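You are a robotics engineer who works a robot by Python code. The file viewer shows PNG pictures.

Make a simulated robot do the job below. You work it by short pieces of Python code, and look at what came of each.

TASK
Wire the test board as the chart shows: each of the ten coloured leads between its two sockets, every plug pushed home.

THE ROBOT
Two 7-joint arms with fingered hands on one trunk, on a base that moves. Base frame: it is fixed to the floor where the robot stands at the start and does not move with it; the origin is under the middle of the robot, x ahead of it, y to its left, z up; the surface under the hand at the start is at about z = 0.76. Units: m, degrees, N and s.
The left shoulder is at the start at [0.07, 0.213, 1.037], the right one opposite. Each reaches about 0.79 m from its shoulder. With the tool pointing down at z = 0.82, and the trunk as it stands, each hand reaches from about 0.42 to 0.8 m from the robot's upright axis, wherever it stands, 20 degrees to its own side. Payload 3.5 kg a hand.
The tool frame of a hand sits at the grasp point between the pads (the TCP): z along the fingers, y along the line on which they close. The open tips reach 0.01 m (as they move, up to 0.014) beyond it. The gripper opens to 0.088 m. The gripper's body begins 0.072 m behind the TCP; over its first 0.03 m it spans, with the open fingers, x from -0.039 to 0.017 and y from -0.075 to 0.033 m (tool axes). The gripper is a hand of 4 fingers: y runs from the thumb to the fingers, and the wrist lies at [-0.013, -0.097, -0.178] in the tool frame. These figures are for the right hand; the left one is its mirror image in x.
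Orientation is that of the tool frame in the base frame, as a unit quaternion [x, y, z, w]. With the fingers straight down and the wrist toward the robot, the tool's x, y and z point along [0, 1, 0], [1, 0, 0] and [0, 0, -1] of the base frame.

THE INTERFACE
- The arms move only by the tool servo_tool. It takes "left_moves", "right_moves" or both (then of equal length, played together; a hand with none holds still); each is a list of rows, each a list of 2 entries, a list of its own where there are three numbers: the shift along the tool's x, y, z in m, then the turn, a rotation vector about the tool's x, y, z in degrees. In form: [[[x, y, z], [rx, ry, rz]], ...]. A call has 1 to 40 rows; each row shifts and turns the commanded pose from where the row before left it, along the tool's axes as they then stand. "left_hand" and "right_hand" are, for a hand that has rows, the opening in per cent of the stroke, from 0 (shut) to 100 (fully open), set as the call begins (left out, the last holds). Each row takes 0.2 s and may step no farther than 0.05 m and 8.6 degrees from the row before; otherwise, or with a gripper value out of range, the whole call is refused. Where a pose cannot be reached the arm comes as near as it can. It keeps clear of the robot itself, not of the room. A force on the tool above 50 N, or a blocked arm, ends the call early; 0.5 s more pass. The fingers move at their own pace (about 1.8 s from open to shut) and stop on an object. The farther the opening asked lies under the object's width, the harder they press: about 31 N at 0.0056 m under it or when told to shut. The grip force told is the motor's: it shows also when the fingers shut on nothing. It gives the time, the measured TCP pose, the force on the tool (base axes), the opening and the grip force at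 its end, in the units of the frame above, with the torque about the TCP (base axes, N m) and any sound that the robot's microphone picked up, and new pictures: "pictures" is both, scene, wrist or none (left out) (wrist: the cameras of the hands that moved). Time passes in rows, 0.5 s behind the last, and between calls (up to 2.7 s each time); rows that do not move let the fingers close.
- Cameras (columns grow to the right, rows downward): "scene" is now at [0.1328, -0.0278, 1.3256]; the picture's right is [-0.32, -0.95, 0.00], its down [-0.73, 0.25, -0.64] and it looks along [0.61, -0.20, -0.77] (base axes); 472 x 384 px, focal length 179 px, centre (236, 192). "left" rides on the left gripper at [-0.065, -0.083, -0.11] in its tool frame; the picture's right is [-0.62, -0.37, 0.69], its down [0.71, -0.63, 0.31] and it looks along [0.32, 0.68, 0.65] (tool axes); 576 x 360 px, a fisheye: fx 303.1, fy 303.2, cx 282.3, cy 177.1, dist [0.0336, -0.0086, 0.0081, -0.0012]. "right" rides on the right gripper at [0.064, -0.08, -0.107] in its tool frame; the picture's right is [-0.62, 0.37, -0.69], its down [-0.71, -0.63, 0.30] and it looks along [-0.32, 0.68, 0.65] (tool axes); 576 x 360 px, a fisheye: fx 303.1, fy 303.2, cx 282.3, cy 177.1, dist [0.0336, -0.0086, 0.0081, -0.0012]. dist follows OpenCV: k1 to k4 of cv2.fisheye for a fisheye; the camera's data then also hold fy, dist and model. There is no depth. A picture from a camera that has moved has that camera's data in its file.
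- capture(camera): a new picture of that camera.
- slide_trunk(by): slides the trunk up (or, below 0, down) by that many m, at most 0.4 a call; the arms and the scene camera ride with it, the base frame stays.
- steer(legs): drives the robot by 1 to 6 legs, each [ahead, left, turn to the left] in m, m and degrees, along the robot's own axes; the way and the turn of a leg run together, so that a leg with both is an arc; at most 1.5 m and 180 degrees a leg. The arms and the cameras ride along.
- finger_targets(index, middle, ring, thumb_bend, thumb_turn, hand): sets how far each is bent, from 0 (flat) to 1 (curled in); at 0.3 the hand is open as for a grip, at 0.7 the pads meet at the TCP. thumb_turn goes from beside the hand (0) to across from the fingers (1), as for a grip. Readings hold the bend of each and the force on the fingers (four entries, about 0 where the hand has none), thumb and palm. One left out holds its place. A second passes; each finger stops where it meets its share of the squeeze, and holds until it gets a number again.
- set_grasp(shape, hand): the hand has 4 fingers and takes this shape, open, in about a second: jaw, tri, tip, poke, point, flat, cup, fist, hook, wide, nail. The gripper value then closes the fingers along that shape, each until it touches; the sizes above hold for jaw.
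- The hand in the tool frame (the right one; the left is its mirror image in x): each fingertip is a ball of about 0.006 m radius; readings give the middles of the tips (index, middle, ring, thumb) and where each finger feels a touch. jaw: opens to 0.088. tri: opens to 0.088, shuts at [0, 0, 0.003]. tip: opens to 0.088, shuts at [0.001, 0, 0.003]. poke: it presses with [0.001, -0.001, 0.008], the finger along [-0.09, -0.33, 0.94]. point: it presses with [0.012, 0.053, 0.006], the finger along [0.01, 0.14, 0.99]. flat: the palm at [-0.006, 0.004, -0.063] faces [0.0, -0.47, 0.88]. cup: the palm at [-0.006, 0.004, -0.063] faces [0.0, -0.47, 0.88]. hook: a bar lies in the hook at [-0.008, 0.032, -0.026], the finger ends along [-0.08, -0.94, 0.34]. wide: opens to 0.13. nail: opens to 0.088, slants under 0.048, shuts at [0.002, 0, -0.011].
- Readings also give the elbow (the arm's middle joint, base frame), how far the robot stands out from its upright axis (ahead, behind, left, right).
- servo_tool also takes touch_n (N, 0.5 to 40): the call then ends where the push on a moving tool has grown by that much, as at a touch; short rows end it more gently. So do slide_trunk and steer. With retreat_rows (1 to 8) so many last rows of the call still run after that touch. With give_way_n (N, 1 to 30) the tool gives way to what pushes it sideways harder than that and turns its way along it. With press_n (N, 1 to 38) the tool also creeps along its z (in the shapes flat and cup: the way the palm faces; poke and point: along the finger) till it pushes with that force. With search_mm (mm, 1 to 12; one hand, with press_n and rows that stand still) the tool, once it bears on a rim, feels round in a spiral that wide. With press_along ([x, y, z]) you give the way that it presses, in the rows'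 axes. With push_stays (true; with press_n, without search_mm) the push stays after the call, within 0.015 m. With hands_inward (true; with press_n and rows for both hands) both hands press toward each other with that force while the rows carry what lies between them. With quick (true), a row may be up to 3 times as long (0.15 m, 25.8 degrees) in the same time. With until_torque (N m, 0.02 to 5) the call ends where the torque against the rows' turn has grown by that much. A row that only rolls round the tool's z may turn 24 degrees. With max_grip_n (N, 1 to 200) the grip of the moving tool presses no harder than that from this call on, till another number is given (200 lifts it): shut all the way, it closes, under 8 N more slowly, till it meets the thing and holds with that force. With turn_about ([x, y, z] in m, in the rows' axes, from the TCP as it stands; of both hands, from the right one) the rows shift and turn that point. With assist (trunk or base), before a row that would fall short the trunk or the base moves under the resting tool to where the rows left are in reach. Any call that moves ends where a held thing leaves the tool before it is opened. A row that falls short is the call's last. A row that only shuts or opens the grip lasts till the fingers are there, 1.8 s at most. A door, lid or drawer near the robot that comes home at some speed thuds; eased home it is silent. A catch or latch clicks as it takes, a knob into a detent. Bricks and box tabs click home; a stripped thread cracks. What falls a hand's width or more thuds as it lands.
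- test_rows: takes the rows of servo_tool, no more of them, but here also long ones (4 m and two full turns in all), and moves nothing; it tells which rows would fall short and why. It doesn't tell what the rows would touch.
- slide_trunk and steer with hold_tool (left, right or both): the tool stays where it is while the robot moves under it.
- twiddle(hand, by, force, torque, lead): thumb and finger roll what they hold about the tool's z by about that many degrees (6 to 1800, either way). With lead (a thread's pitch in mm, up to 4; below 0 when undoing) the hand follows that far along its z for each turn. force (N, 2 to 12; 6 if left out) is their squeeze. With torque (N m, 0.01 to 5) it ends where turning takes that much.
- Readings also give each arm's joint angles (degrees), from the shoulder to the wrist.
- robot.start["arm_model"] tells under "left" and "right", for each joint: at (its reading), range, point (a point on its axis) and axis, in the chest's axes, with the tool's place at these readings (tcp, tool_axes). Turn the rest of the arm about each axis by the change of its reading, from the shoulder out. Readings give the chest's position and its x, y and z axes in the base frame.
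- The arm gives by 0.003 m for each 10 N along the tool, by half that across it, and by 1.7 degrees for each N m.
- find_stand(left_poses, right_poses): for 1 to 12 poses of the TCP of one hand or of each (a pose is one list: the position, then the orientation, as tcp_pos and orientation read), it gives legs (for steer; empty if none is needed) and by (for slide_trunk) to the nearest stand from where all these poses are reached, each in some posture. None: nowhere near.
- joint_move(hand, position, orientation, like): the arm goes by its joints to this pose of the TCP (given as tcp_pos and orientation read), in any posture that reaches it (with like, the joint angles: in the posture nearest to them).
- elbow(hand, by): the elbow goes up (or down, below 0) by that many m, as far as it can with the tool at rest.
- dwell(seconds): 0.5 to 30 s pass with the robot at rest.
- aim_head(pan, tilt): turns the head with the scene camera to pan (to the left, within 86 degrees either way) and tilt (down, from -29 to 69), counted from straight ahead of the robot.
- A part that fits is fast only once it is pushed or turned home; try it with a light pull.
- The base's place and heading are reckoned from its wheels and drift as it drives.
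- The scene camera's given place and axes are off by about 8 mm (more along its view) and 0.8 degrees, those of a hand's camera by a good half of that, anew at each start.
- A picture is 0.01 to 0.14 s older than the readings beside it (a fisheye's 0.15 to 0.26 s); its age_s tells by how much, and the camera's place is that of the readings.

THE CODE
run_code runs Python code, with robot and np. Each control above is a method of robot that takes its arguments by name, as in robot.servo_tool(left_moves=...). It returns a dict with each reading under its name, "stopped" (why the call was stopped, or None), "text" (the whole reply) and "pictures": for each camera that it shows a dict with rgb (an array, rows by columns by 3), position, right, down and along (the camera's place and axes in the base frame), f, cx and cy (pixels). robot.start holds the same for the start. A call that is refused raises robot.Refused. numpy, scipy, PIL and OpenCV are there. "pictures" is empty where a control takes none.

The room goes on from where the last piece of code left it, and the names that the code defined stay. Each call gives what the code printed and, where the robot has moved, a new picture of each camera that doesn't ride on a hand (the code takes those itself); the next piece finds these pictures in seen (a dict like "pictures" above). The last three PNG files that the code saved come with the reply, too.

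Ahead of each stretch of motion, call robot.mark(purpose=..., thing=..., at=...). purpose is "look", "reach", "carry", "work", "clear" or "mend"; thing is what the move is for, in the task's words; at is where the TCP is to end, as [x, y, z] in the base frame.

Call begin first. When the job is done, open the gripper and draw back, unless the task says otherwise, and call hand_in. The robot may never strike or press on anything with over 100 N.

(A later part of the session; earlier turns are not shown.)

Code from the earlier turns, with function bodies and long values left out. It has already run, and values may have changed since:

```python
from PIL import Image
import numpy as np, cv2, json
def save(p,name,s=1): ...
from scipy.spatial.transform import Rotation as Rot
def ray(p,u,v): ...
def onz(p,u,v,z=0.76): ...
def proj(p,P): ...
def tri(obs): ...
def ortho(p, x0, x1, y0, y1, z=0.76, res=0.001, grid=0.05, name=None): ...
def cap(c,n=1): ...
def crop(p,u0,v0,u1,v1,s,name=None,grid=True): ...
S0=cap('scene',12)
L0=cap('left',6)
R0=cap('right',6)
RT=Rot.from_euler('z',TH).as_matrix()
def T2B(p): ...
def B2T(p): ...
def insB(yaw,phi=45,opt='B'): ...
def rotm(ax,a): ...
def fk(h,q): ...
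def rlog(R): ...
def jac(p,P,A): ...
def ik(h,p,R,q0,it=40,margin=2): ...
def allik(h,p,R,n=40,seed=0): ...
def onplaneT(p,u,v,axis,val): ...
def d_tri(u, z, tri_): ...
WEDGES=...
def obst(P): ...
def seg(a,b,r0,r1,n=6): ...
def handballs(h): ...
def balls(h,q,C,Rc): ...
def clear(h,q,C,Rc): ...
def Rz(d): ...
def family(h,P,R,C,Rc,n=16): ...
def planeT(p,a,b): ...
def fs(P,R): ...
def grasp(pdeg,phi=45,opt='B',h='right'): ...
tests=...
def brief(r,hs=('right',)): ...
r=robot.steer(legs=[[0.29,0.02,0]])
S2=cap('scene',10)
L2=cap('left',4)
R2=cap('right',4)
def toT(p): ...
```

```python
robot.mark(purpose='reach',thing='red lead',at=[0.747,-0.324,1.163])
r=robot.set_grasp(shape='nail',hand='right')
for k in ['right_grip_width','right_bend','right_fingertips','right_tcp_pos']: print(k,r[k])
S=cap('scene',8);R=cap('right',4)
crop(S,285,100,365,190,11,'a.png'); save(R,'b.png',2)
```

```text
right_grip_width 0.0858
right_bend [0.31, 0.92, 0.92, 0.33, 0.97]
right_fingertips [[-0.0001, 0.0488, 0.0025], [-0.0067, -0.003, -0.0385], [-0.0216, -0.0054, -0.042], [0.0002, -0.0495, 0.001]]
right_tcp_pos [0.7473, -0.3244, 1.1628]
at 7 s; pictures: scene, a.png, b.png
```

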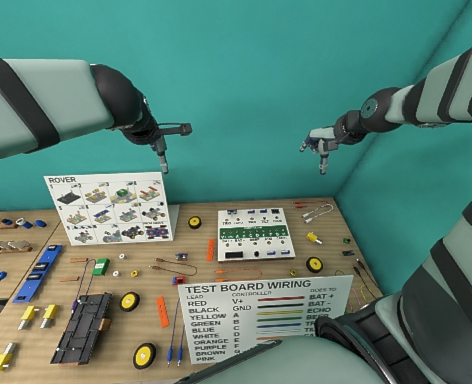

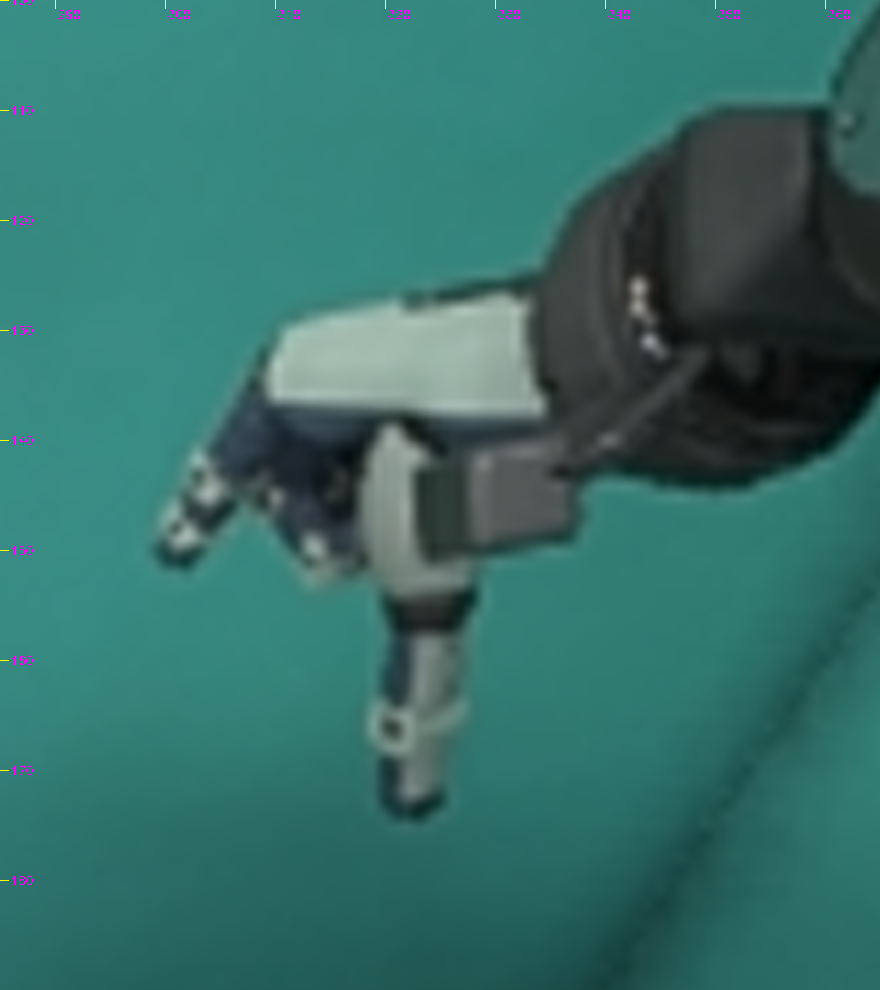

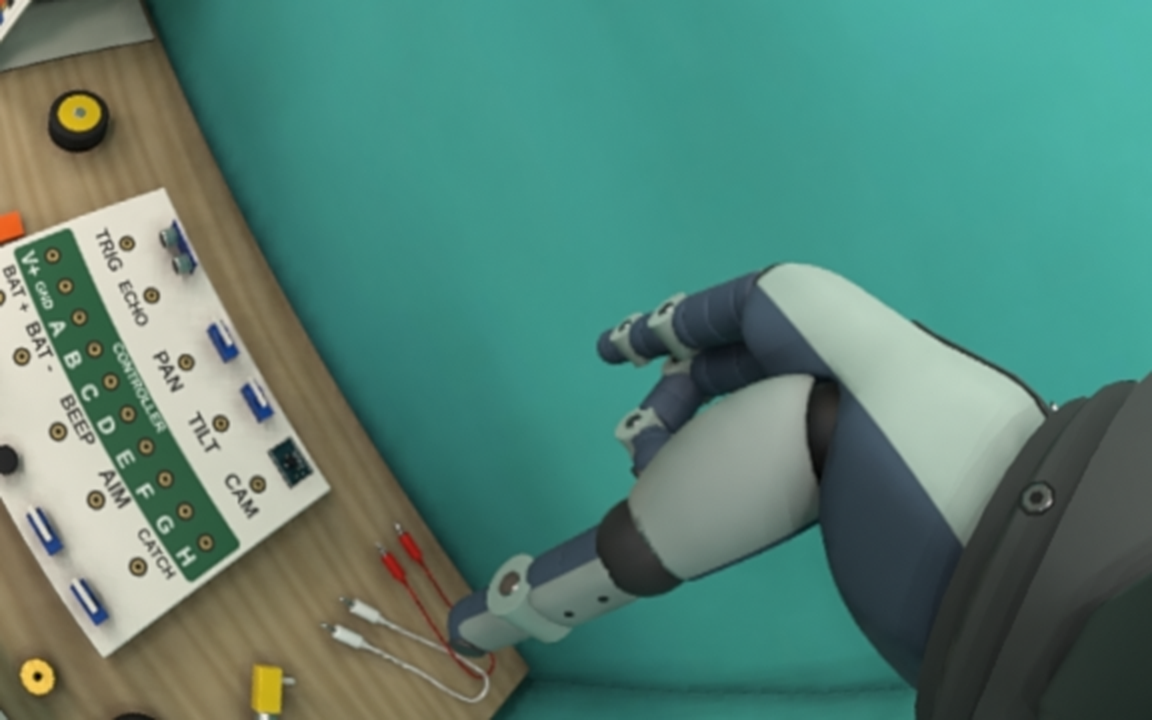

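```python
NAMES=['V+','GND','A','B','C','D','E','F','G','H','BAT+','BAT-','BEEP','AIM','CATCH','TRIG','ECHO','PAN','TILT','CAM']
def ringfit(p,P,rad=0.0075,search=0.004):
    # p in table frame; refine ring centre on a rectified patch by point symmetry; returns pixel, score
    res=0.00025; n=int((rad+search)/res)+2
    g=np.arange(-n,n+1)*res; X,Y=np.meshgrid(g,g,indexing='ij')
    uv=proj(p,np.stack([P[0]+X,P[1]+Y,np.full_like(X,P[2])],-1)).astype(np.float32)
    H,W=p['rgb'].shape[:2]; c=proj(p,P)
    if not(3<c[0]<W-4 and 3<c[1]<H-4): return None
    im=cv2.remap(p['rgb'].astype(np.float32),uv[...,0],uv[...,1],cv2.INTER_CUBIC,borderMode=cv2.BORDER_REPLICATE)[...,0]
    m=int(0.0047/res); gg=np.arange(-m,m+1)*res; rr=np.hypot(*np.meshgrid(gg,gg))
    tm=cv2.GaussianBlur(((rr>0.0022)&(rr<0.0044)).astype(np.float32),(0,0),2.5)
    sc=cv2.matchTemplate(im,tm,cv2.TM_CCOEFF_NORMED,mask=(rr<=0.0047).astype(np.float32)); sc=np.nan_to_num(sc,nan=-1,posinf=-1)
    k=sc.shape[0]//2; s=int(search/res); sub=sc[k-s:k+s+1,k-s:k+s+1]
    i,j=np.unravel_index(sub.argmax(),sub.shape); i+=k-s; j+=k-s
    di=0.5*(sc[i-1,j]-sc[i+1,j])/(sc[i-1,j]-2*sc[i,j]+sc[i+1,j]-1e-9); dj=0.5*(sc[i,j-1]-sc[i,j+1])/(sc[i,j-1]-2*sc[i,j]+sc[i,j+1]-1e-9)
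    Q=np.array([P[0]+(i+np.clip(di,-1,1)-k)*res,P[1]+(j+np.clip(dj,-1,1)-k)*res,P[2]])
    return proj(p,Q),float(sc[i,j])
r2={'V+':(101,170),'GND':(127,231),'A':(155,294),'B':(185,357),'C':(217,422),'D':(252,488),'E':(289,553),'F':(327,618),'G':(367,683),'H':(408,746),'BAT-':(39,372),'BEEP':(112,523),'AIM':(188,660),'CATCH':(272,794),'TRIG':(250,146),'ECHO':(300,250),'PAN':(369,384),'TILT':(438,507),'CAM':(513,629)}
r2={k:(v[0]/4,85+v[1]/4) for k,v in r2.items()}
s2={'V+':(185,374),'GND':(251,372),'A':(318,369),'B':(386,365),'C':(451,362),'D':(516,359),'E':(581,356),'F':(646,354),'G':(711,349),'H':(775,345),'BAT+':(221,497),'BAT-':(345,491),'BEEP':(497,482),'AIM':(635,475),'CATCH':(773,468),'TRIG':(214,247),'ECHO':(328,241),'PAN':(466,234),'TILT':(591,228),'CAM':(714,221)}
s2={k:(205+v[0]/10,195+v[1]/10) for k,v in s2.items()}
l2={'TRIG':(1067,400),'ECHO':(1121,366),'V+':(1091,483),'GND':(1123,464),'BAT+':(1139,541)}
l2={k:((v[0]+.5)/2-.5,(v[1]+.5)/2-.5) for k,v in l2.items()}
R2t,S2t,L2t=toT(R2),toT(S2),toT(L2)
for k in NAMES:
    o=[(p,*d[k]) for p,d in [(R2t,r2),(S2t,s2),(L2t,l2)] if k in d]
    X,e=tri(o); print(k,np.round(X,4),e, np.round(onz(R2t,*r2[k],0.78),4) if k in r2 else '', ringfit(R2t,onz(R2t,*r2[k],0.78)) if k in r2 else '')
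ortho(R2t,0.65,1.0,-0.43,0.2,z=0.775,res=0.0005,name='a.png')
```

```text
V+ [0.7988 0.1526 0.7685] [array([-3.3,  3.8]), array([-1., -1.]), array([-0.3, -2.3])] [0.8043 0.1516 0.78  ] (array([ 25.18981725, 127.37275083]), 0.8617708086967468)
GND [0.7987 0.1235 0.7683] [array([-3.4,  4.2]), array([-1. , -1.1]), array([-0.4, -2.4])] [0.8046 0.1232 0.78  ] (array([ 31.67826378, 142.77334912]), 0.9026689529418945)
A [0.8017 0.0941 0.7649] [array([-1.7,  4.5]), array([-1.1, -1.3])] [0.8046 0.0947 0.78  ] (array([ 38.63835832, 158.51948184]), 0.8165042996406555)
B [0.8012 0.0642 0.7672] [array([-1.7,  4.9]), array([-1.3, -1.3])] [0.8048 0.0667 0.78  ] (array([ 46.14309031, 174.48388805]), 0.8249239921569824)
C [0.8014 0.0352 0.7664] [array([-1.5,  5. ]), array([-1.3, -1.3])] [0.8048 0.0382 0.78  ] (array([ 54.28588065, 190.64562897]), 0.9237010478973389)
D [0.8021 0.0059 0.7646] [array([-1.2,  5. ]), array([-1.4, -1.2])] [0.8049 0.0095 0.78  ] (array([ 62.93689675, 206.96690748]), 0.9228087067604065)
E [ 0.8028 -0.0234  0.7629] [array([-1. ,  5.1]), array([-1.5, -1.2])] [ 0.8053 -0.0189  0.78  ] (array([ 72.06804653, 223.34809475]), 0.9015580415725708)
F [ 0.8033 -0.0529  0.7606] [array([-0.7,  5.3]), array([-1.5, -1.1])] [ 0.8053 -0.0473  0.78  ] (array([ 81.64635001, 239.56684611]), 0.8671196699142456)
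G [ 0.8038 -0.0826  0.7605] [array([-0.4,  5.1]), array([-1.6, -1. ])] [ 0.8053 -0.076   0.78  ] (array([ 91.69927801, 255.76873612]), 0.8993467688560486)
H [ 0.8045 -0.1122  0.7592] [array([-0.1,  4.9]), array([-1.6, -0.9])] [ 0.8053 -0.1043  0.78  ] (array([102.0222503 , 271.57937067]), 0.8794657588005066)
BAT+ [0.7395 0.136  0.7583] [array([-0.5,  0.2]), array([ 1. , -1.2])]  
BAT- [0.7455 0.0861 0.7615] [array([-1.5,  5.1]), array([-1.4, -1.4])] [0.7497 0.0865 0.78  ] (array([  9.76194932, 178.11321114]), 0.9197403192520142)
BEEP [0.7462 0.0209 0.7605] [array([-1. ,  5.2]), array([-1.5, -1.2])] [0.75   0.0235 0.78  ] (array([ 27.9654156 , 215.84794653]), 0.9132806658744812)
AIM [ 0.7466 -0.0384  0.7592] [array([-0.5,  5.5]), array([-1.7, -1.1])] [ 0.7502 -0.0334  0.78  ] (array([ 46.93367959, 250.10648516]), 0.9330616593360901)
CATCH [ 0.7471 -0.0983  0.7574] [array([0.1, 5.7]), array([-1.9, -1. ])] [ 0.7504 -0.0902  0.78  ] (array([ 68.04797349, 283.65521897]), 0.9180241227149963)
TRIG [0.8637 0.1384 0.768 ] [array([-2.8,  3.5]), array([-0.8, -1. ]), array([-0.3, -1.6])] [0.8672 0.1376 0.78  ] (array([ 62.46734157, 121.21944272]), 0.6699819564819336)
ECHO [0.863  0.0858 0.7701] [array([-3.,  4.]), array([-1., -1.]), array([-0.3, -2.1])] [0.8678 0.087  0.78  ] (array([ 74.87872855, 147.49407656]), 0.7173805236816406)
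PAN [0.8657 0.021  0.7686] [array([-1.5,  4.3]), array([-1.1, -1.2])] [0.8681 0.0241 0.78  ] (array([ 92.13968779, 181.05401981]), 0.7207693457603455)
TILT [ 0.866  -0.0374  0.7683] [array([-1.2,  4.6]), array([-1.3, -1.2])] [ 0.8682 -0.0327  0.78  ] (array([109.54121607, 211.7987215 ]), 0.8182662129402161)
CAM [ 0.8677 -0.0962  0.7656] [array([-0.6,  4.6]), array([-1.4, -1. ])] [ 0.8685 -0.0899  0.78  ] (array([128.20118231, 242.1462486 ]), 0.8026755452156067)
at 7 s; pictures: a.png
```

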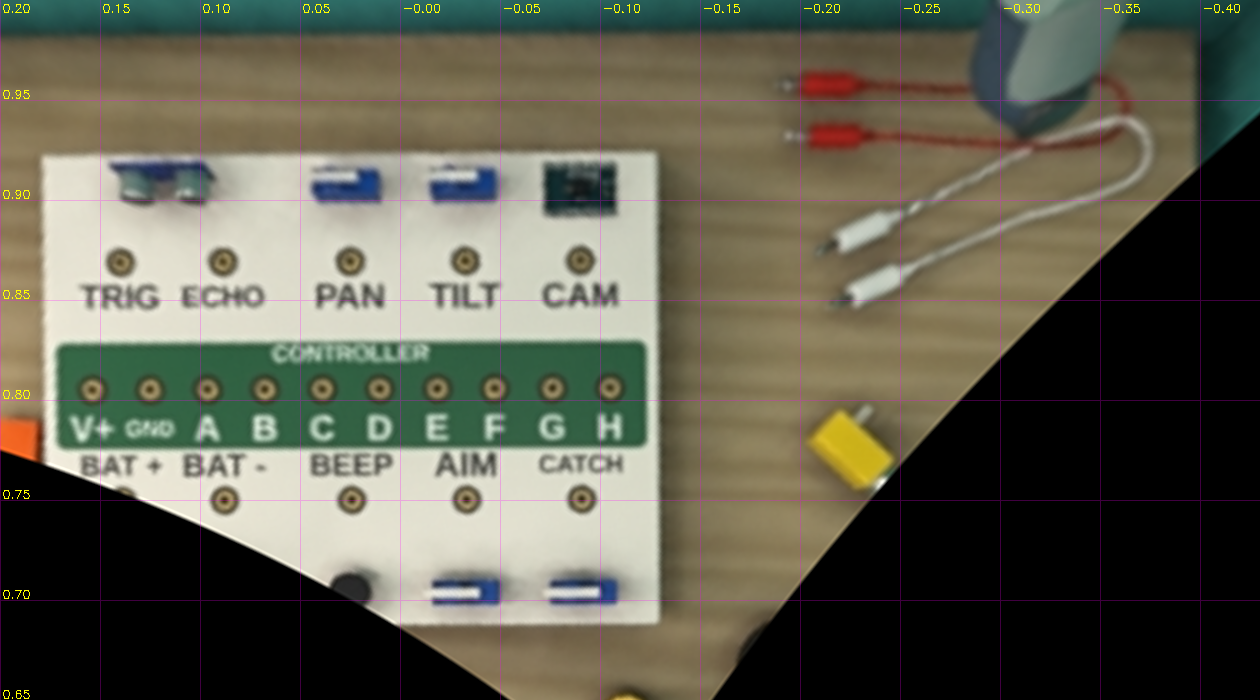

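```python
def pose(r,h):
    return B2T(r[h+'_tcp_pos']), RT.T@Rot.from_quat(r[h+'_orientation']).as_matrix()
def intool(p,P,R):
    q=dict(p); q['position']=R.T@(p['position']-P)
    for k in ['right','down','along']: q[k]=R.T@p[k]
    return q
P_,R_=pose(r,'right'); Sx=intool(toT(S),P_,R_); Rx=intool(toT(R),P_,R_)
tips=np.array(r['right_fingertips'])
print(proj(Sx,tips),proj(Rx,tips),Rx['position'])
a=crop(R,210,120,440,340,5)
for t in tips:
    u,v=proj(Rx,t); rr=0.006/np.linalg.norm(t-Rx['position'])*303
    cv2.circle(a,(int((u-210)*5),int((v-120)*5)),int(rr*5),(255,0,0),1)
Image.fromarray(a).save('a.png')
a=crop(S,285,100,365,190,11)
for t in list(tips)+[Rx['position']]:
    u,v=proj(Sx,t); rr=0.006/np.linalg.norm(t-Sx['position'])*190
    cv2.circle(a,(int((u-285)*11),int((v-100)*11)),int(rr*11),(255,0,0),1)
Image.fromarray(a).save('b.png')
```

```text
[[297.09722557 149.48434772]
 [313.60215359 147.67619453]
 [319.38014757 146.00781784]
 [316.63276775 170.55964088]] [[301.88271803 173.82843095]
 [344.18961579 233.78356966]
 [367.99082729 258.51971701]
 [223.63360693 324.45091251]] [ 0.06445092 -0.07985092 -0.10659611]
at 7 s; pictures: a.png, b.png
```

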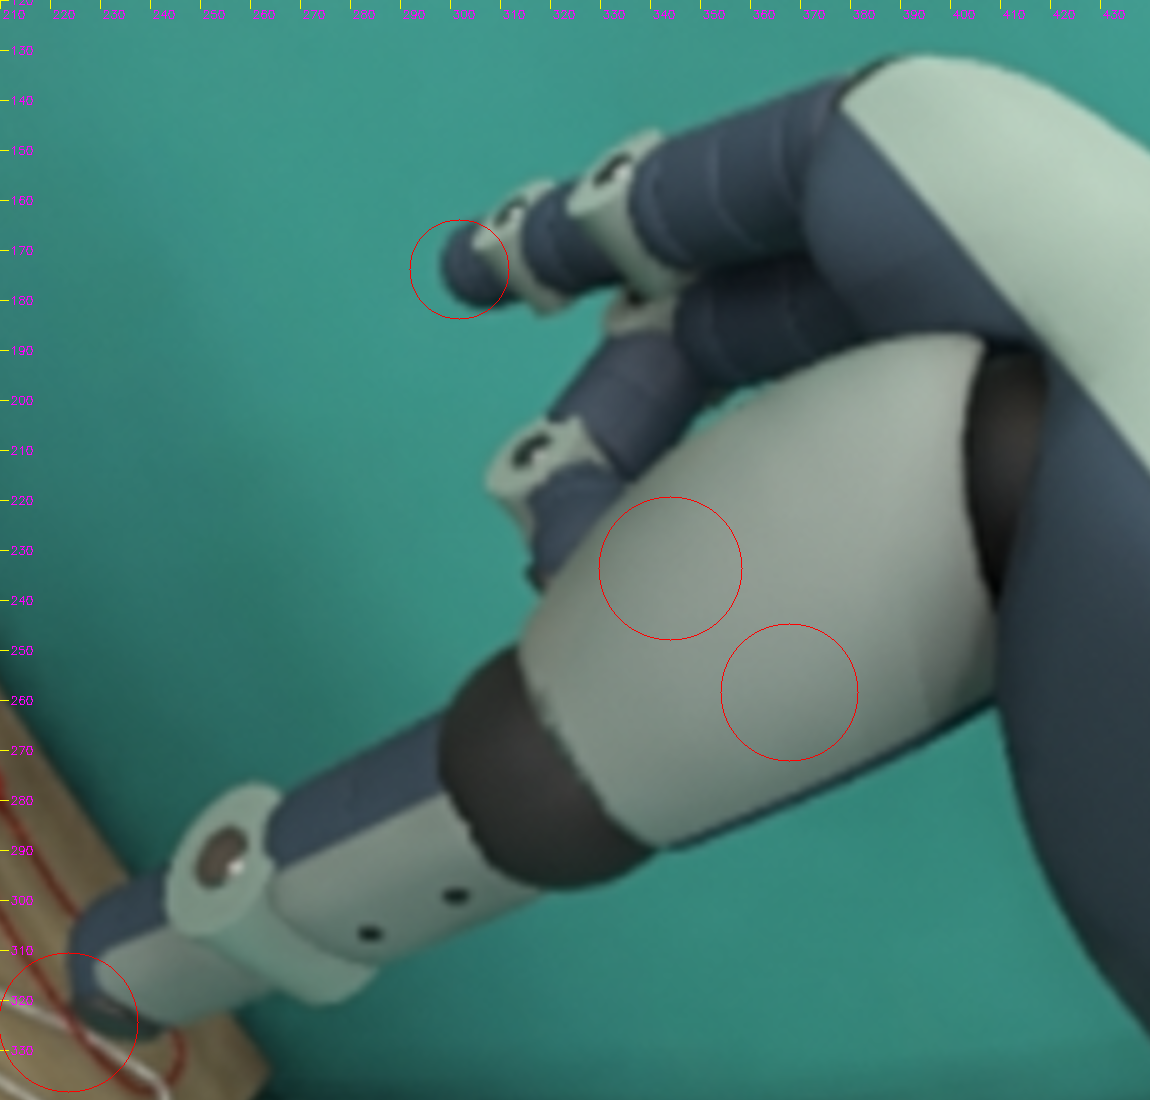

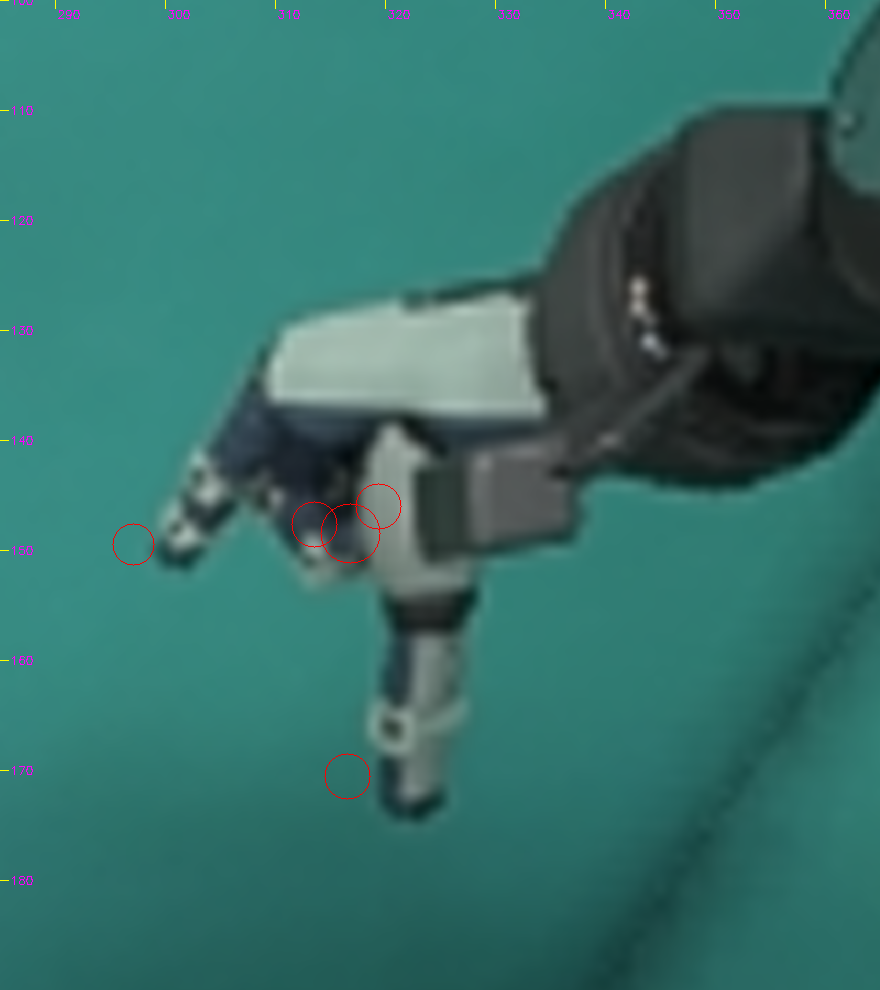

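```python
from scipy.optimize import least_squares
crop(L2,220,130,370,340,5,'a.png')
Pl,Rl=pose(r,'left'); Lx=intool(toT(L2),Pl,Rl); print(proj(Lx,np.array(r['left_fingertips'])))
print(proj(intool(toT(S),Pl,Rl),np.array(r['left_fingertips'])))
crop(S,130,110,200,180,12,'b.png')
crop(L0,340,0,576,120,6,'c.png')
```

```text
[[269.86942075 165.19319712]
 [256.80243891 181.34119846]
 [240.72651635 194.20021918]
 [342.85200235 319.33657631]]
[[163.38046689 147.39961958]
 [158.48470513 148.42454753]
 [153.3523047  148.34804801]
 [163.97041147 169.99584275]]
at 7 s; pictures: a.png, b.png, c.png
```

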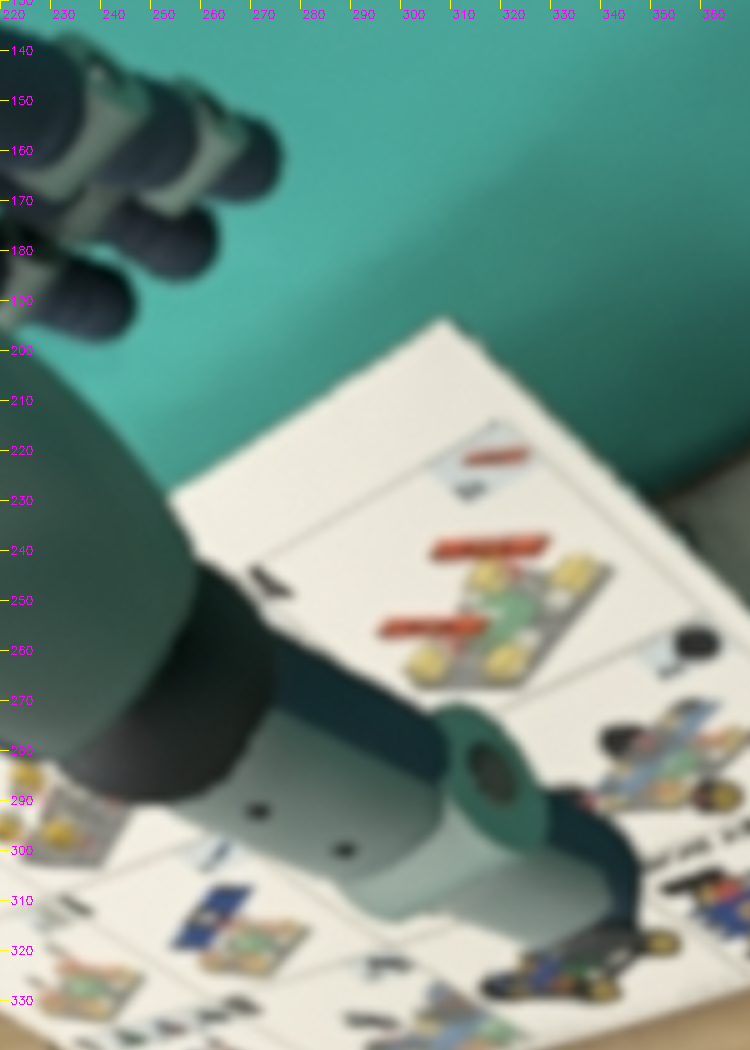

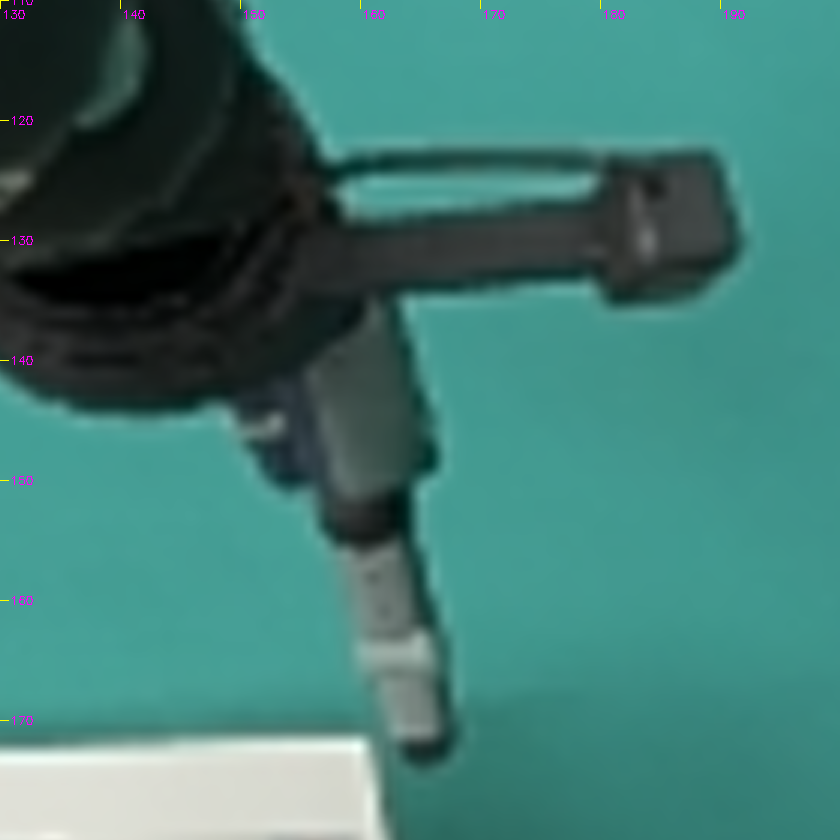

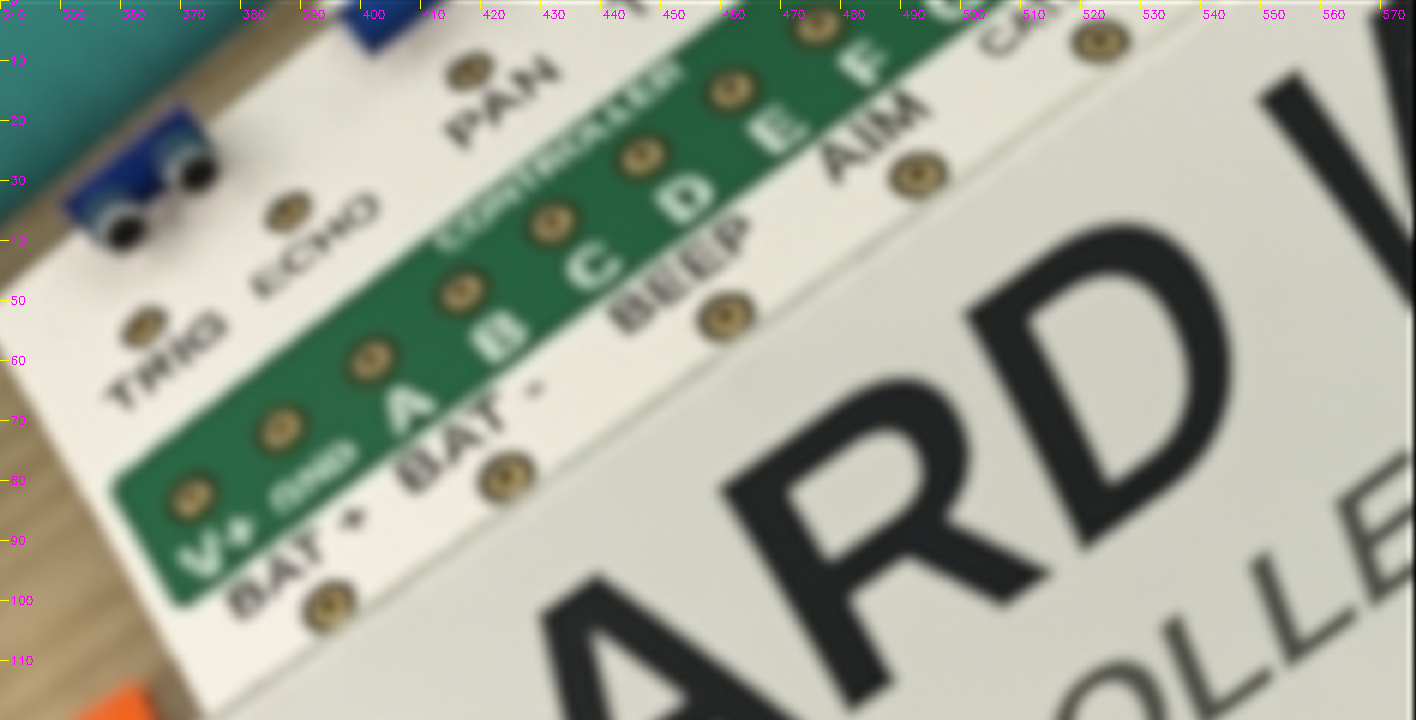

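```python
CAMS=['scene','left','right']
CAL={c:np.zeros(6) for c in CAMS}
def corr(p,d):
    # d: rot(3, rad) and shift(3) in the camera frame
    Rc=np.column_stack([p['right'],p['down'],p['along']]); U,_,Vt=np.linalg.svd(Rc); Rc=U@Vt
    q=dict(p); q['position']=p['position']+Rc@d[3:6]; Rn=Rc@Rot.from_rotvec(d[:3]).as_matrix()
    q['right'],q['down'],q['along']=Rn.T; return q
def shiftp(p,s,c=np.array([0.8,0.03,0])):
    R=rotm([0,0,1],s[2]); q=dict(p); q['position']=R@(p['position']-c)+c+np.array([s[0],s[1],0])
    for k in ['right','down','along']: q[k]=R@p[k]
    return q
def sockets(b):
    u0,v0,z,yaw,pt,dn,df=b[:7]; R=rotm([0,0,1],yaw); out={}
    for i,k in enumerate(NAMES):
        l=(0,(4.5-i)*pt,0) if i<10 else ((dn,b[7+i-10],0) if i<15 else (df,b[7+i-15],0))
        out[k]=R@np.array(l)+np.array([u0,v0,z])
    return out
BOARD=np.array([0.805,0.0237,0.78,0.0,0.0284,-0.055,0.063,0.114,0.063,0,-0.057,-0.114])
VIEWS=[];TOOLPTS=[];STAND=1;STOFF={0:np.zeros(3),1:np.zeros(3)}
l0={'TRIG':(144,327),'ECHO':(288,212),'PAN':(468,72),'V+':(191,497),'GND':(281,428),'A':(371,360),'B':(461,291),'C':(551,223),'D':(641,156),'E':(730,90),'F':(817,25),'BAT+':(329,606),'BAT-':(506,477),'BEEP':(726,316),'AIM':(918,174),'CATCH':(1100,41)}
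l0={k:(340+v[0]/6,v[1]/6) for k,v in l0.items()}
def refine(p,d):
    o={}
    for k,uv in d.items():
        f=ringfit(p,onz(p,*uv,0.78),search=0.002); o[k]=tuple(f[0]) if f and f[1]>0.6 else uv
    return o
VIEWS.append(dict(cam='right',p=R2t,stand=1,obs=refine(R2t,r2),s=0.2))
VIEWS.append(dict(cam='left',p=L2t,stand=1,obs=refine(L2t,l2),s=0.2))
VIEWS.append(dict(cam='scene',p=S2t,stand=1,obs=s2,s=0.3))
VIEWS.append(dict(cam='left',p=toT(L0),stand=0,obs=refine(toT(L0),l0),s=0.2))
tl=np.array(r['left_fingertips'])@Rl.T+Pl; tr=tips@R_.T+P_
TOOLPTS+=[('left',L2t,tl[0],(268,161.7),1.),('left',L2t,tl[1],(255.4,178),1.),('left',L2t,tl[2],(239.2,190.4),1.),('left',L2t,tl[3],(335,309),4.),
 ('right',toT(R),tr[0],(306.5,173.2),1.),('right',toT(R),tr[3],(236,315),4.),
 ('scene',toT(S),tr[0],(301.3,149.5),1.),('scene',toT(S),tr[3],(322.4,171.8),1.),('scene',toT(S),tl[3],(165.2,171.2),1.),('scene',toT(S),tl[2],(154.2,148.5),1.)]
def BA(verbose=True,pn=(0.0004,0.0008)):
    global BOARD
    sts=sorted({v['stand'] for v in VIEWS}-{STAND}); nv=len(VIEWS)
    x0=np.concatenate([CAL[c] for c in CAMS]+[BOARD]+[STOFF.get(s,np.zeros(3)) for s in sts]+[np.zeros(6*nv)])
    def unp(x):
        cal={c:x[6*i:6*i+6] for i,c in enumerate(CAMS)}; b=x[18:30]; so={s:x[30+3*i:33+3*i] for i,s in enumerate(sts)}; so[STAND]=np.zeros(3)
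        return cal,b,so,x[30+3*len(sts):].reshape(-1,6)
    def res(x,det=False):
        cal,b,so,vn=unp(x); sk=sockets(b); o=[]; D=[]
        for v,n in zip(VIEWS,vn):
            p=shiftp(corr(v['p'],cal[v['cam']]+n),so[v['stand']]); ks=list(v['obs'])
            e=proj(p,np.array([sk[k] for k in ks]))-np.array([v['obs'][k] for k in ks]); o.append(e.ravel()/v['s']); D.append((v['cam'],len(ks),round(float(np.sqrt((e**2).mean())),2),np.round(n[3:]*1e3,1).tolist(),np.round(np.degrees(n[:3]),2).tolist()))
            o.append(n[:3]/pn[1]); o.append(n[3:]/pn[0])
        for c,p,X,uv,s in TOOLPTS:
            e=proj(corr(p,cal[c]),X)-np.array(uv); o.append(e/s); D.append((c,'tip',np.round(e,1).tolist()))
        for c in CAMS:
            k=1 if c=='scene' else 0.55; o.append(cal[c][:3]/(0.011*k)); o.append(cal[c][3:]/(0.007*k))
        for s in sts: o.append(so[s]/np.array([0.01,0.01,0.01]))
        return D if det else np.concatenate(o)
    from scipy.sparse import lil_matrix
    s=least_squares(res,x0,x_scale=1e-3,loss='soft_l1',f_scale=2.0,max_nfev=25)
    cal,b,so,vn=unp(s.x); CAL.update(cal); BOARD=b; STOFF.update(so)
    sd=np.sqrt(np.diag(np.linalg.inv(s.jac.T@s.jac)))
    if verbose:
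        for i,c in enumerate(CAMS): print(c,np.round(np.degrees(cal[c][:3]),2),np.round(cal[c][3:]*1e3,1),'sd',np.round(sd[6*i+3:6*i+6]*1e3,1))
        print('board',np.round(b,4),'sd',np.round(sd[18:21]*1e3,1)); print({k:np.round(v,4) for k,v in so.items()})
        if verbose>1:
            for d in res(s.x,True): print(d)
BA(2)
```

```text
scene [ 0.04 -0.11  0.07] [-7.1 -3.6 11.6] sd [3.7 3.3 2.4]
left [-0.26 -0.13 -0.16] [ 1.7  1.3 -1.9] sd [0.6 0.7 2.1]
right [-0.07 -0.37  0.09] [ -2.3   0.  -10.7] sd [1.1 1.  2. ]
board [ 0.7924  0.0277  0.7862  0.0042  0.0284 -0.0549  0.063   0.1136  0.0628
 -0.     -0.0569 -0.1138] sd [1.6 0.9 3.4]
{0: array([-0.0027, -0.0001,  0.0002]), 1: array([0., 0., 0.])}
('right', 19, 0.05, [0.0, -0.1, -0.1], [0.0, -0.0, 0.0])
('left', 5, 0.04, [0.0, -0.0, -0.0], [0.0, 0.0, -0.01])
('scene', 20, 0.09, [-0.0, -0.0, -0.0], [0.0, 0.0, 0.0])
('left', 16, 0.08, [0.1, 0.0, 0.1], [-0.0, -0.0, 0.0])
('left', 'tip', [-0.1, 0.0])
('left', 'tip', [-0.4, -0.3])
('left', 'tip', [-0.1, 0.1])
('left', 'tip', [3.4, 4.6])
('right', 'tip', [-0.1, 0.4])
('right', 'tip', [-0.6, -1.8])
('scene', 'tip', [-0.1, 0.3])
('scene', 'tip', [-0.6, -0.4])
('scene', 'tip', [0.2, -0.1])
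('scene', 'tip', [0.2, 0.4])
at 7 s; pictures: none, as the robot has not moved
```

```python
def C(p,cam,stand=None):
    q=corr(toT(p),CAL[cam])
    if stand is not None and stand!=STAND: q=shiftp(q,STOFF[stand])
    return q
R2c,S2c,L2c,S0c,L0c,R0c=C(R2,'right'),C(S2,'scene'),C(L2,'left'),C(S0,'scene',0),C(L0,'left',0),C(R0,'right',0)
print('green tip1',tri([(S0c,296,221.5),(R0c,96.5,297.8)]))
print('green tip2',tri([(S0c,305,225),(R0c,105,325.5)]))
print('green bend',tri([(S0c,304.5,187.7),(R0c,232,270)]))
print('corner',tri([(S2c,205+1277/10,195+23/10),(R2c,1058/4,85+997/4)]))
print('sheet corner',tri([(S2c,519/3,722/3),(L2c,851/2,613/2),(L0c,569/2,342/2)]))
print('sheet back',tri([(S2c,539/3,616/3),(L2c,781/2,423/2),(L0c,540/2,208/2),(R2c,153/2,39/2)]))
print('sheet top',tri([(S2c,485/3,517/3),(L2c,308.7,193.3),(L0c,324/2,108/2)]))
print('chart TR',tri([(S2c,1061/3,827/3),(S0c,298.7,147.7),(R0c,609/2,272/2)]))
print('chart TL',tri([(S2c,533/3,855/3),(S0c,141.5,152)]))
print('chart BL',tri([(S2c,576/3,1093/3),(S0c,159.8,247.5)]))
print('chart BR',tri([(S0c,290,241.5),(R0c,25,303)]))
print('wall floor',onz(S0c,880/3,760/3,0.0),onz(S0c,945/3,990/3,0.0))
# wall corner line
def pl(p,a,b):
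    n=np.cross(ray(p,*a),ray(p,*b)); n/=np.linalg.norm(n); return n,n@p['position']
n1,d1=pl(S0c,(1078/3,5/3),(947/3,380/3)); n2,d2=pl(S2c,(1405/3,10/3),(1010/3,582/3)); n3,d3=pl(R2c,(560/2,684/2),(900/2,693/2))
for z in [0.8,1.1]: print(np.linalg.lstsq(np.array([n1,n2,n3,[0,0,10]]),[d1,d2,d3,10*z],rcond=None)[0])
ortho(R2c,0.80,1.02,-0.43,-0.13,z=0.766,res=0.00025,grid=0.01,name='a.png')
```

```text
green tip1 (array([ 0.45705284, -0.21004223,  0.76576871]), [array([0.1, 0. ]), array([-0. , -0.2])])
green tip2 (array([ 0.44688463, -0.2409549 ,  0.7568953 ]), [array([-0.2, -0.1]), array([0.1, 0.5])])
green bend (array([ 0.62922255, -0.29552049,  0.74641611]), [array([-0.3, -0.2]), array([0., 1.])])
corner (array([ 1.00280507, -0.42971975,  0.72301507]), [array([-0.2,  0. ]), array([0.3, 0.4])])
sheet corner (array([0.7834317 , 0.37743131, 0.75207945]), [array([-0. , -0.4]), array([0.3, 0.3]), array([0.3, 0.4])])
sheet back (array([0.97895106, 0.37987126, 0.74522565]), [array([-0.1, -0.6]), array([0.2, 0.3]), array([-0. ,  0.3]), array([-0.5,  0.7])])
sheet top (array([0.93583814, 0.37773478, 1.01627232]), [array([-0.8, -0.4]), array([2. , 0.4]), array([ 0.4, -0.5])])
chart TR (array([ 0.54058488, -0.17305131,  1.02071992]), [array([ 0.3, -0. ]), array([-0.2, -0.3]), array([-1.7,  1. ])])
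chart TL (array([0.54158683, 0.2505731 , 1.02096529]), [array([ 0.5, -0.2]), array([-0.5,  0.1])])
chart BL (array([0.38682093, 0.25120541, 0.76107587]), [array([-0.1,  0.1]), array([ 0.1, -0. ])])
chart BR (array([ 0.3899372 , -0.17417527,  0.75377258]), [array([-0.2, -0.1]), array([0. , 0.7])])
wall floor [ 0.62468451 -0.43169805  0.        ] [ 0.17089211 -0.44357786  0.        ]
[ 1.00708524 -0.45129629  0.80000039]
[ 0.99722023 -0.4410838   1.10000024]
at 7 s; pictures: a.png
```

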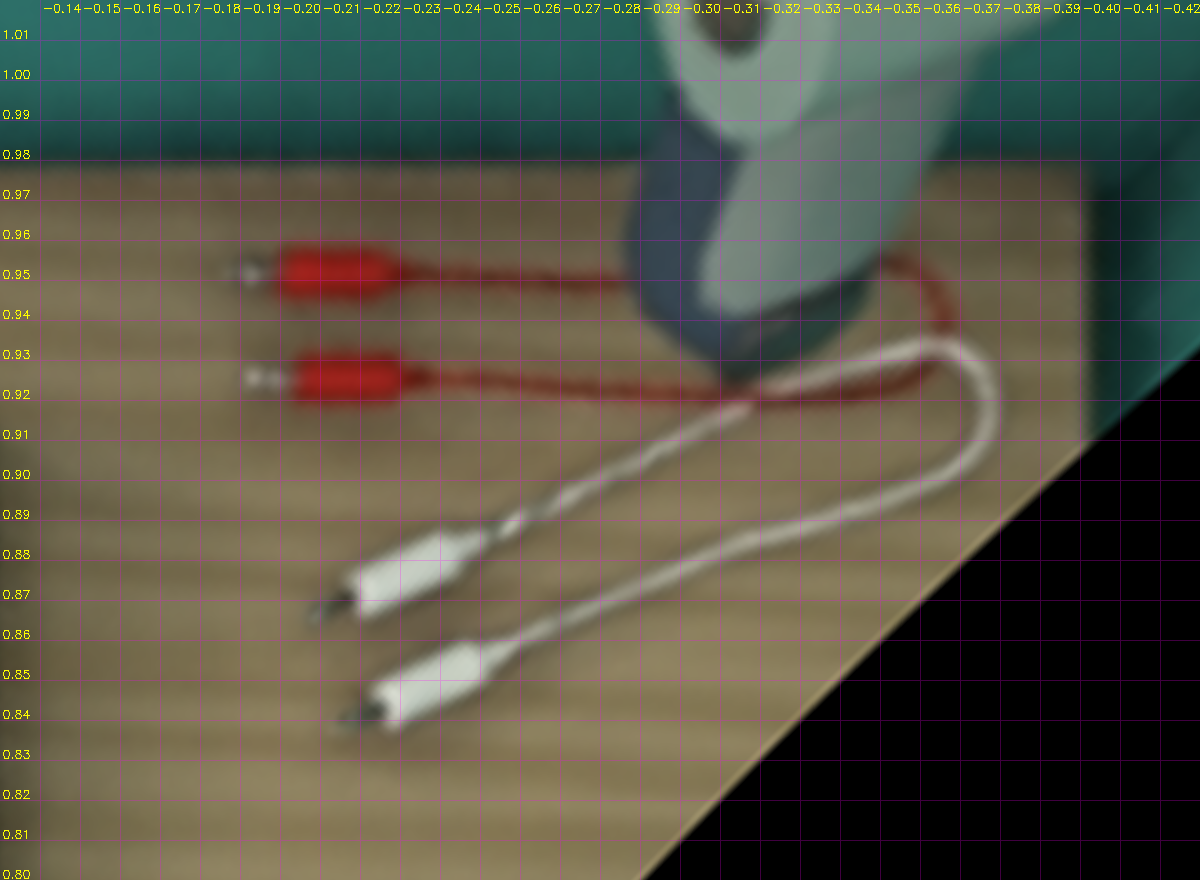

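```python
WEDGES['chart']=([(0.385,0.75),(0.575,0.75),(0.548,1.023),(0.536,1.023)],(-0.178,0.254))
WEDGES['sheet']=([(0.78,0.75),(0.98,0.75),(0.935,1.022)],(0.375,0.80))
def obst(P):
    out={}
    for n,(t_,(v0,v1)) in WEDGES.items():
        d=d_tri(P[:,0],P[:,2],t_); dv=np.maximum(v0-P[:,1],P[:,1]-v1)
        out[n]=np.where((d>0)&(dv>0),np.hypot(d,dv),np.maximum(d,dv))
    out['rwall']=P[:,1]+0.44; out['bwall']=0.995-P[:,0]
    return out
def chain(pts,n=3):
    return np.vstack([seg(np.array(a[:3]),np.array(b[:3]),a[3],b[3],n) for a,b in zip(pts[:-1],pts[1:])])
def handballs(h,w=0.014):
    g=w/2
    b=np.vstack([chain([(-0.013,-0.064,-0.134,0.036),(-0.01,-0.04,-0.10,0.032),(-0.01,-0.015,-0.082,0.027),(-0.01,0.012,-0.066,0.022)]),
      chain([(0.008,0.022,-0.058,0.012),(-0.028,0.022,-0.06,0.012)]),
      np.array([[0.067,-0.087,-0.113,0.017],[0.045,-0.085,-0.122,0.012],[0.025,-0.08,-0.13,0.012]]),
      chain([(0,-g-0.006,0.003,0.006),(0,-g-0.013,-0.011,0.008),(0,-g-0.02,-0.036,0.009),(0.002,-0.028,-0.06,0.013)]),
      chain([(0,g+0.006,0.003,0.006),(0.002,g+0.012,-0.011,0.007),(0.004,g+0.018,-0.027,0.008),(0.008,0.022,-0.055,0.01)]),
      chain([(-0.0067,-0.003,-0.0385,0.006),(-0.008,0.007,-0.027,0.007),(-0.009,0.025,-0.028,0.008)]),
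      chain([(-0.0216,-0.0054,-0.042,0.006),(-0.022,0.005,-0.03,0.007),(-0.023,0.023,-0.031,0.008)])])
    if h=='left': b[:,0]*=-1
    return b
HB={h:handballs(h) for h in ['left','right']}
def ins(yaw,phi=45,opt='A',h='right'):
    hh=np.array([np.cos(np.radians(yaw)),np.sin(np.radians(yaw)),0]); a=np.array([0,0,-1.]); f=np.radians(phi)
    z=np.sin(f)*a+np.cos(f)*hh; x=(-np.cos(f)*a+np.sin(f)*hh)*(1 if opt=='B' else -1)*(1 if h=='right' else -1)
    return np.column_stack([x,np.cross(z,x),z])
SK=sockets(BOARD); up=np.array([0,0,1.])
tests=[('right',(0.927,-0.222,0.765),grasp(89,45,'A')),('right',SK['V+']+0.02*up,ins(35)),('right',SK['BAT+']+0.02*up,ins(50)),('right',SK['H']+0.02*up,ins(35)),
 ('left',SK['BAT+']+0.02*up,ins(-50,58,'A','left')),('left',SK['CATCH']+0.02*up,ins(-40,58,'A','left')),('left',SK['CAM']+0.02*up,ins(-20,58,'A','left')),('left',SK['ECHO']+0.02*up,ins(-20,58,'A','left'))]
for st,hd in [((0.2875,0.1026,1.16),16),((0.295,0.04,1.18),5),((0.295,0.02,1.17),0)]:
    print(st,hd)
    for h,P,R in tests:
        f=family(h,P,R,np.array(st),Rz(hd),14)
        print('  ',h,np.round(P,2),' '.join('%.2f/%.2f:%.3f%s'%(e[2],e[1],c,n[0]) for c,n,q,e in f[::3]), np.round(f[0][2]) if f else None)
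```

```text
(0.2875, 0.1026, 1.16) 16
   right [ 0.93 -0.22  0.76] 1.05/-0.28:0.021c 1.04/-0.27:0.013c 1.04/-0.25:0.009c [ 52.  61.  79.  40. -15. -41. -35.]
   right [0.79 0.16 0.81] 1.20/-0.05:0.096c 1.18/0.03:0.088c 0.99/-0.23:-0.029c [ 103.    9.   -3.   98.  -55.    8. -136.]
   right [0.74 0.14 0.81] 1.20/-0.06:0.096c 1.18/-0.17:0.088c 1.04/-0.25:0.011c [ 104.   10.   -7.  102.  -60.   -3. -149.]
   right [ 0.79 -0.1   0.81] 1.19/-0.24:0.093c 1.17/-0.19:0.084c 1.13/-0.34:0.043r [ 106.   47.  -16.   89.  -62.  -26. -152.]
   left [0.74 0.14 0.81] 1.17/0.33:0.096c 1.16/0.31:0.088c 1.10/0.42:0.103c 1.07/0.41:0.095c [  97.  -15.    3.   64.  -56.  -33. -119.]
   left [ 0.74 -0.09  0.81]  None
   left [ 0.86 -0.09  0.81]  None
   left [0.86 0.09 0.81] 1.11/0.30:0.053c 1.11/0.33:0.064c 1.09/0.33:0.051c 1.08/0.29:0.018c [ 86. -19.  14.  39. -34. -28. -99.]
(0.295, 0.04, 1.18) 5
   right [ 0.93 -0.22  0.76] 1.06/-0.33:0.035b 1.06/-0.33:0.035b 1.05/-0.29:0.035b 1.02/-0.19:-0.013c [ 63.  42.  60.  40. -20. -31. -28.]
   right [0.79 0.16 0.81] 1.19/-0.08:0.105c 1.19/-0.05:0.104c 1.09/-0.23:0.050c 1.00/-0.23:-0.012c [  97.  -11.    4.   80.  -47.    8. -121.]
   right [0.74 0.14 0.81] 1.19/-0.09:0.107c 1.17/-0.19:0.092c 1.04/-0.25:0.024c [  98.   -9.    2.   85.  -54.   -1. -134.]
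   right [ 0.79 -0.1   0.81] 1.19/-0.26:0.098r 1.17/-0.35:0.031r 1.11/-0.39:-0.004r [  98.   23.   -8.   85.  -62.  -15. -144.]
   left [0.74 0.14 0.81] 1.20/0.29:0.116c 1.18/0.25:0.103c 1.12/0.42:0.109c [ 100.    0.   -7.   80.  -58.  -27. -133.]
   left [ 0.74 -0.09  0.81] 1.19/0.17:0.103c 1.19/0.18:0.103c 1.08/0.28:0.029c 1.02/0.26:-0.030c [  98.  -21.   14.   73.  -35.  -11. -113.]
   left [ 0.86 -0.09  0.81] 1.14/0.17:0.068c 1.14/0.17:0.068c 1.08/0.21:0.027c 1.06/0.19:0.005c [ 87. -21.  14.  44. -27. -17. -95.]
   left [0.86 0.09 0.81] 1.18/0.27:0.100c 1.16/0.22:0.090c 1.04/0.35:0.031c 0.98/0.19:-0.052c [  95.   -2.    5.   64.  -43.  -14. -106.]
(0.295, 0.02, 1.17) 0
   right [ 0.93 -0.22  0.76] 1.06/-0.34:0.035b 1.05/-0.35:0.035b 1.04/-0.34:0.035b 1.01/-0.20:-0.021c [ 67.  35.  60.  40. -14. -30. -30.]
   right [0.79 0.16 0.81] 1.18/-0.09:0.094c 1.14/-0.19:0.072c 1.01/-0.23:-0.009c 0.99/-0.22:-0.021c [  97.  -21.    1.   72.  -48.    8. -112.]
   right [0.74 0.14 0.81] 1.18/-0.11:0.096c 1.16/-0.19:0.083c 1.04/-0.25:0.021c 0.97/-0.22:-0.017c [  98.  -16.    6.   79.  -51.   -4. -129.]
   right [ 0.79 -0.1   0.81] 1.18/-0.27:0.097r 1.17/-0.22:0.092c 1.08/-0.40:-0.015r [  98.   15.   -5.   83.  -61.  -14. -140.]
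   left [0.74 0.14 0.81] 1.21/0.28:0.114c 1.19/0.39:0.118c 1.12/0.42:0.098c [ 103.    7.  -11.   87.  -59.  -27. -138.]
   left [ 0.74 -0.09  0.81] 1.21/0.14:0.113c 1.21/0.13:0.113c 1.17/0.24:0.090c 0.98/0.25:-0.062c [ 104.  -18.    7.   83.  -43.   -4. -112.]
   left [ 0.86 -0.09  0.81] 1.17/0.15:0.089c 1.17/0.13:0.088c 1.13/0.22:0.067c 1.01/0.21:-0.034c [ 95. -15.  10.  59. -32.  -8. -94.]
   left [0.86 0.09 0.81] 1.19/0.26:0.103c 1.16/0.34:0.094c 1.09/0.37:0.063c [ 100.    5.    1.   73.  -45.  -11. -110.]
at 7 s; pictures: none, as the robot has not moved
```

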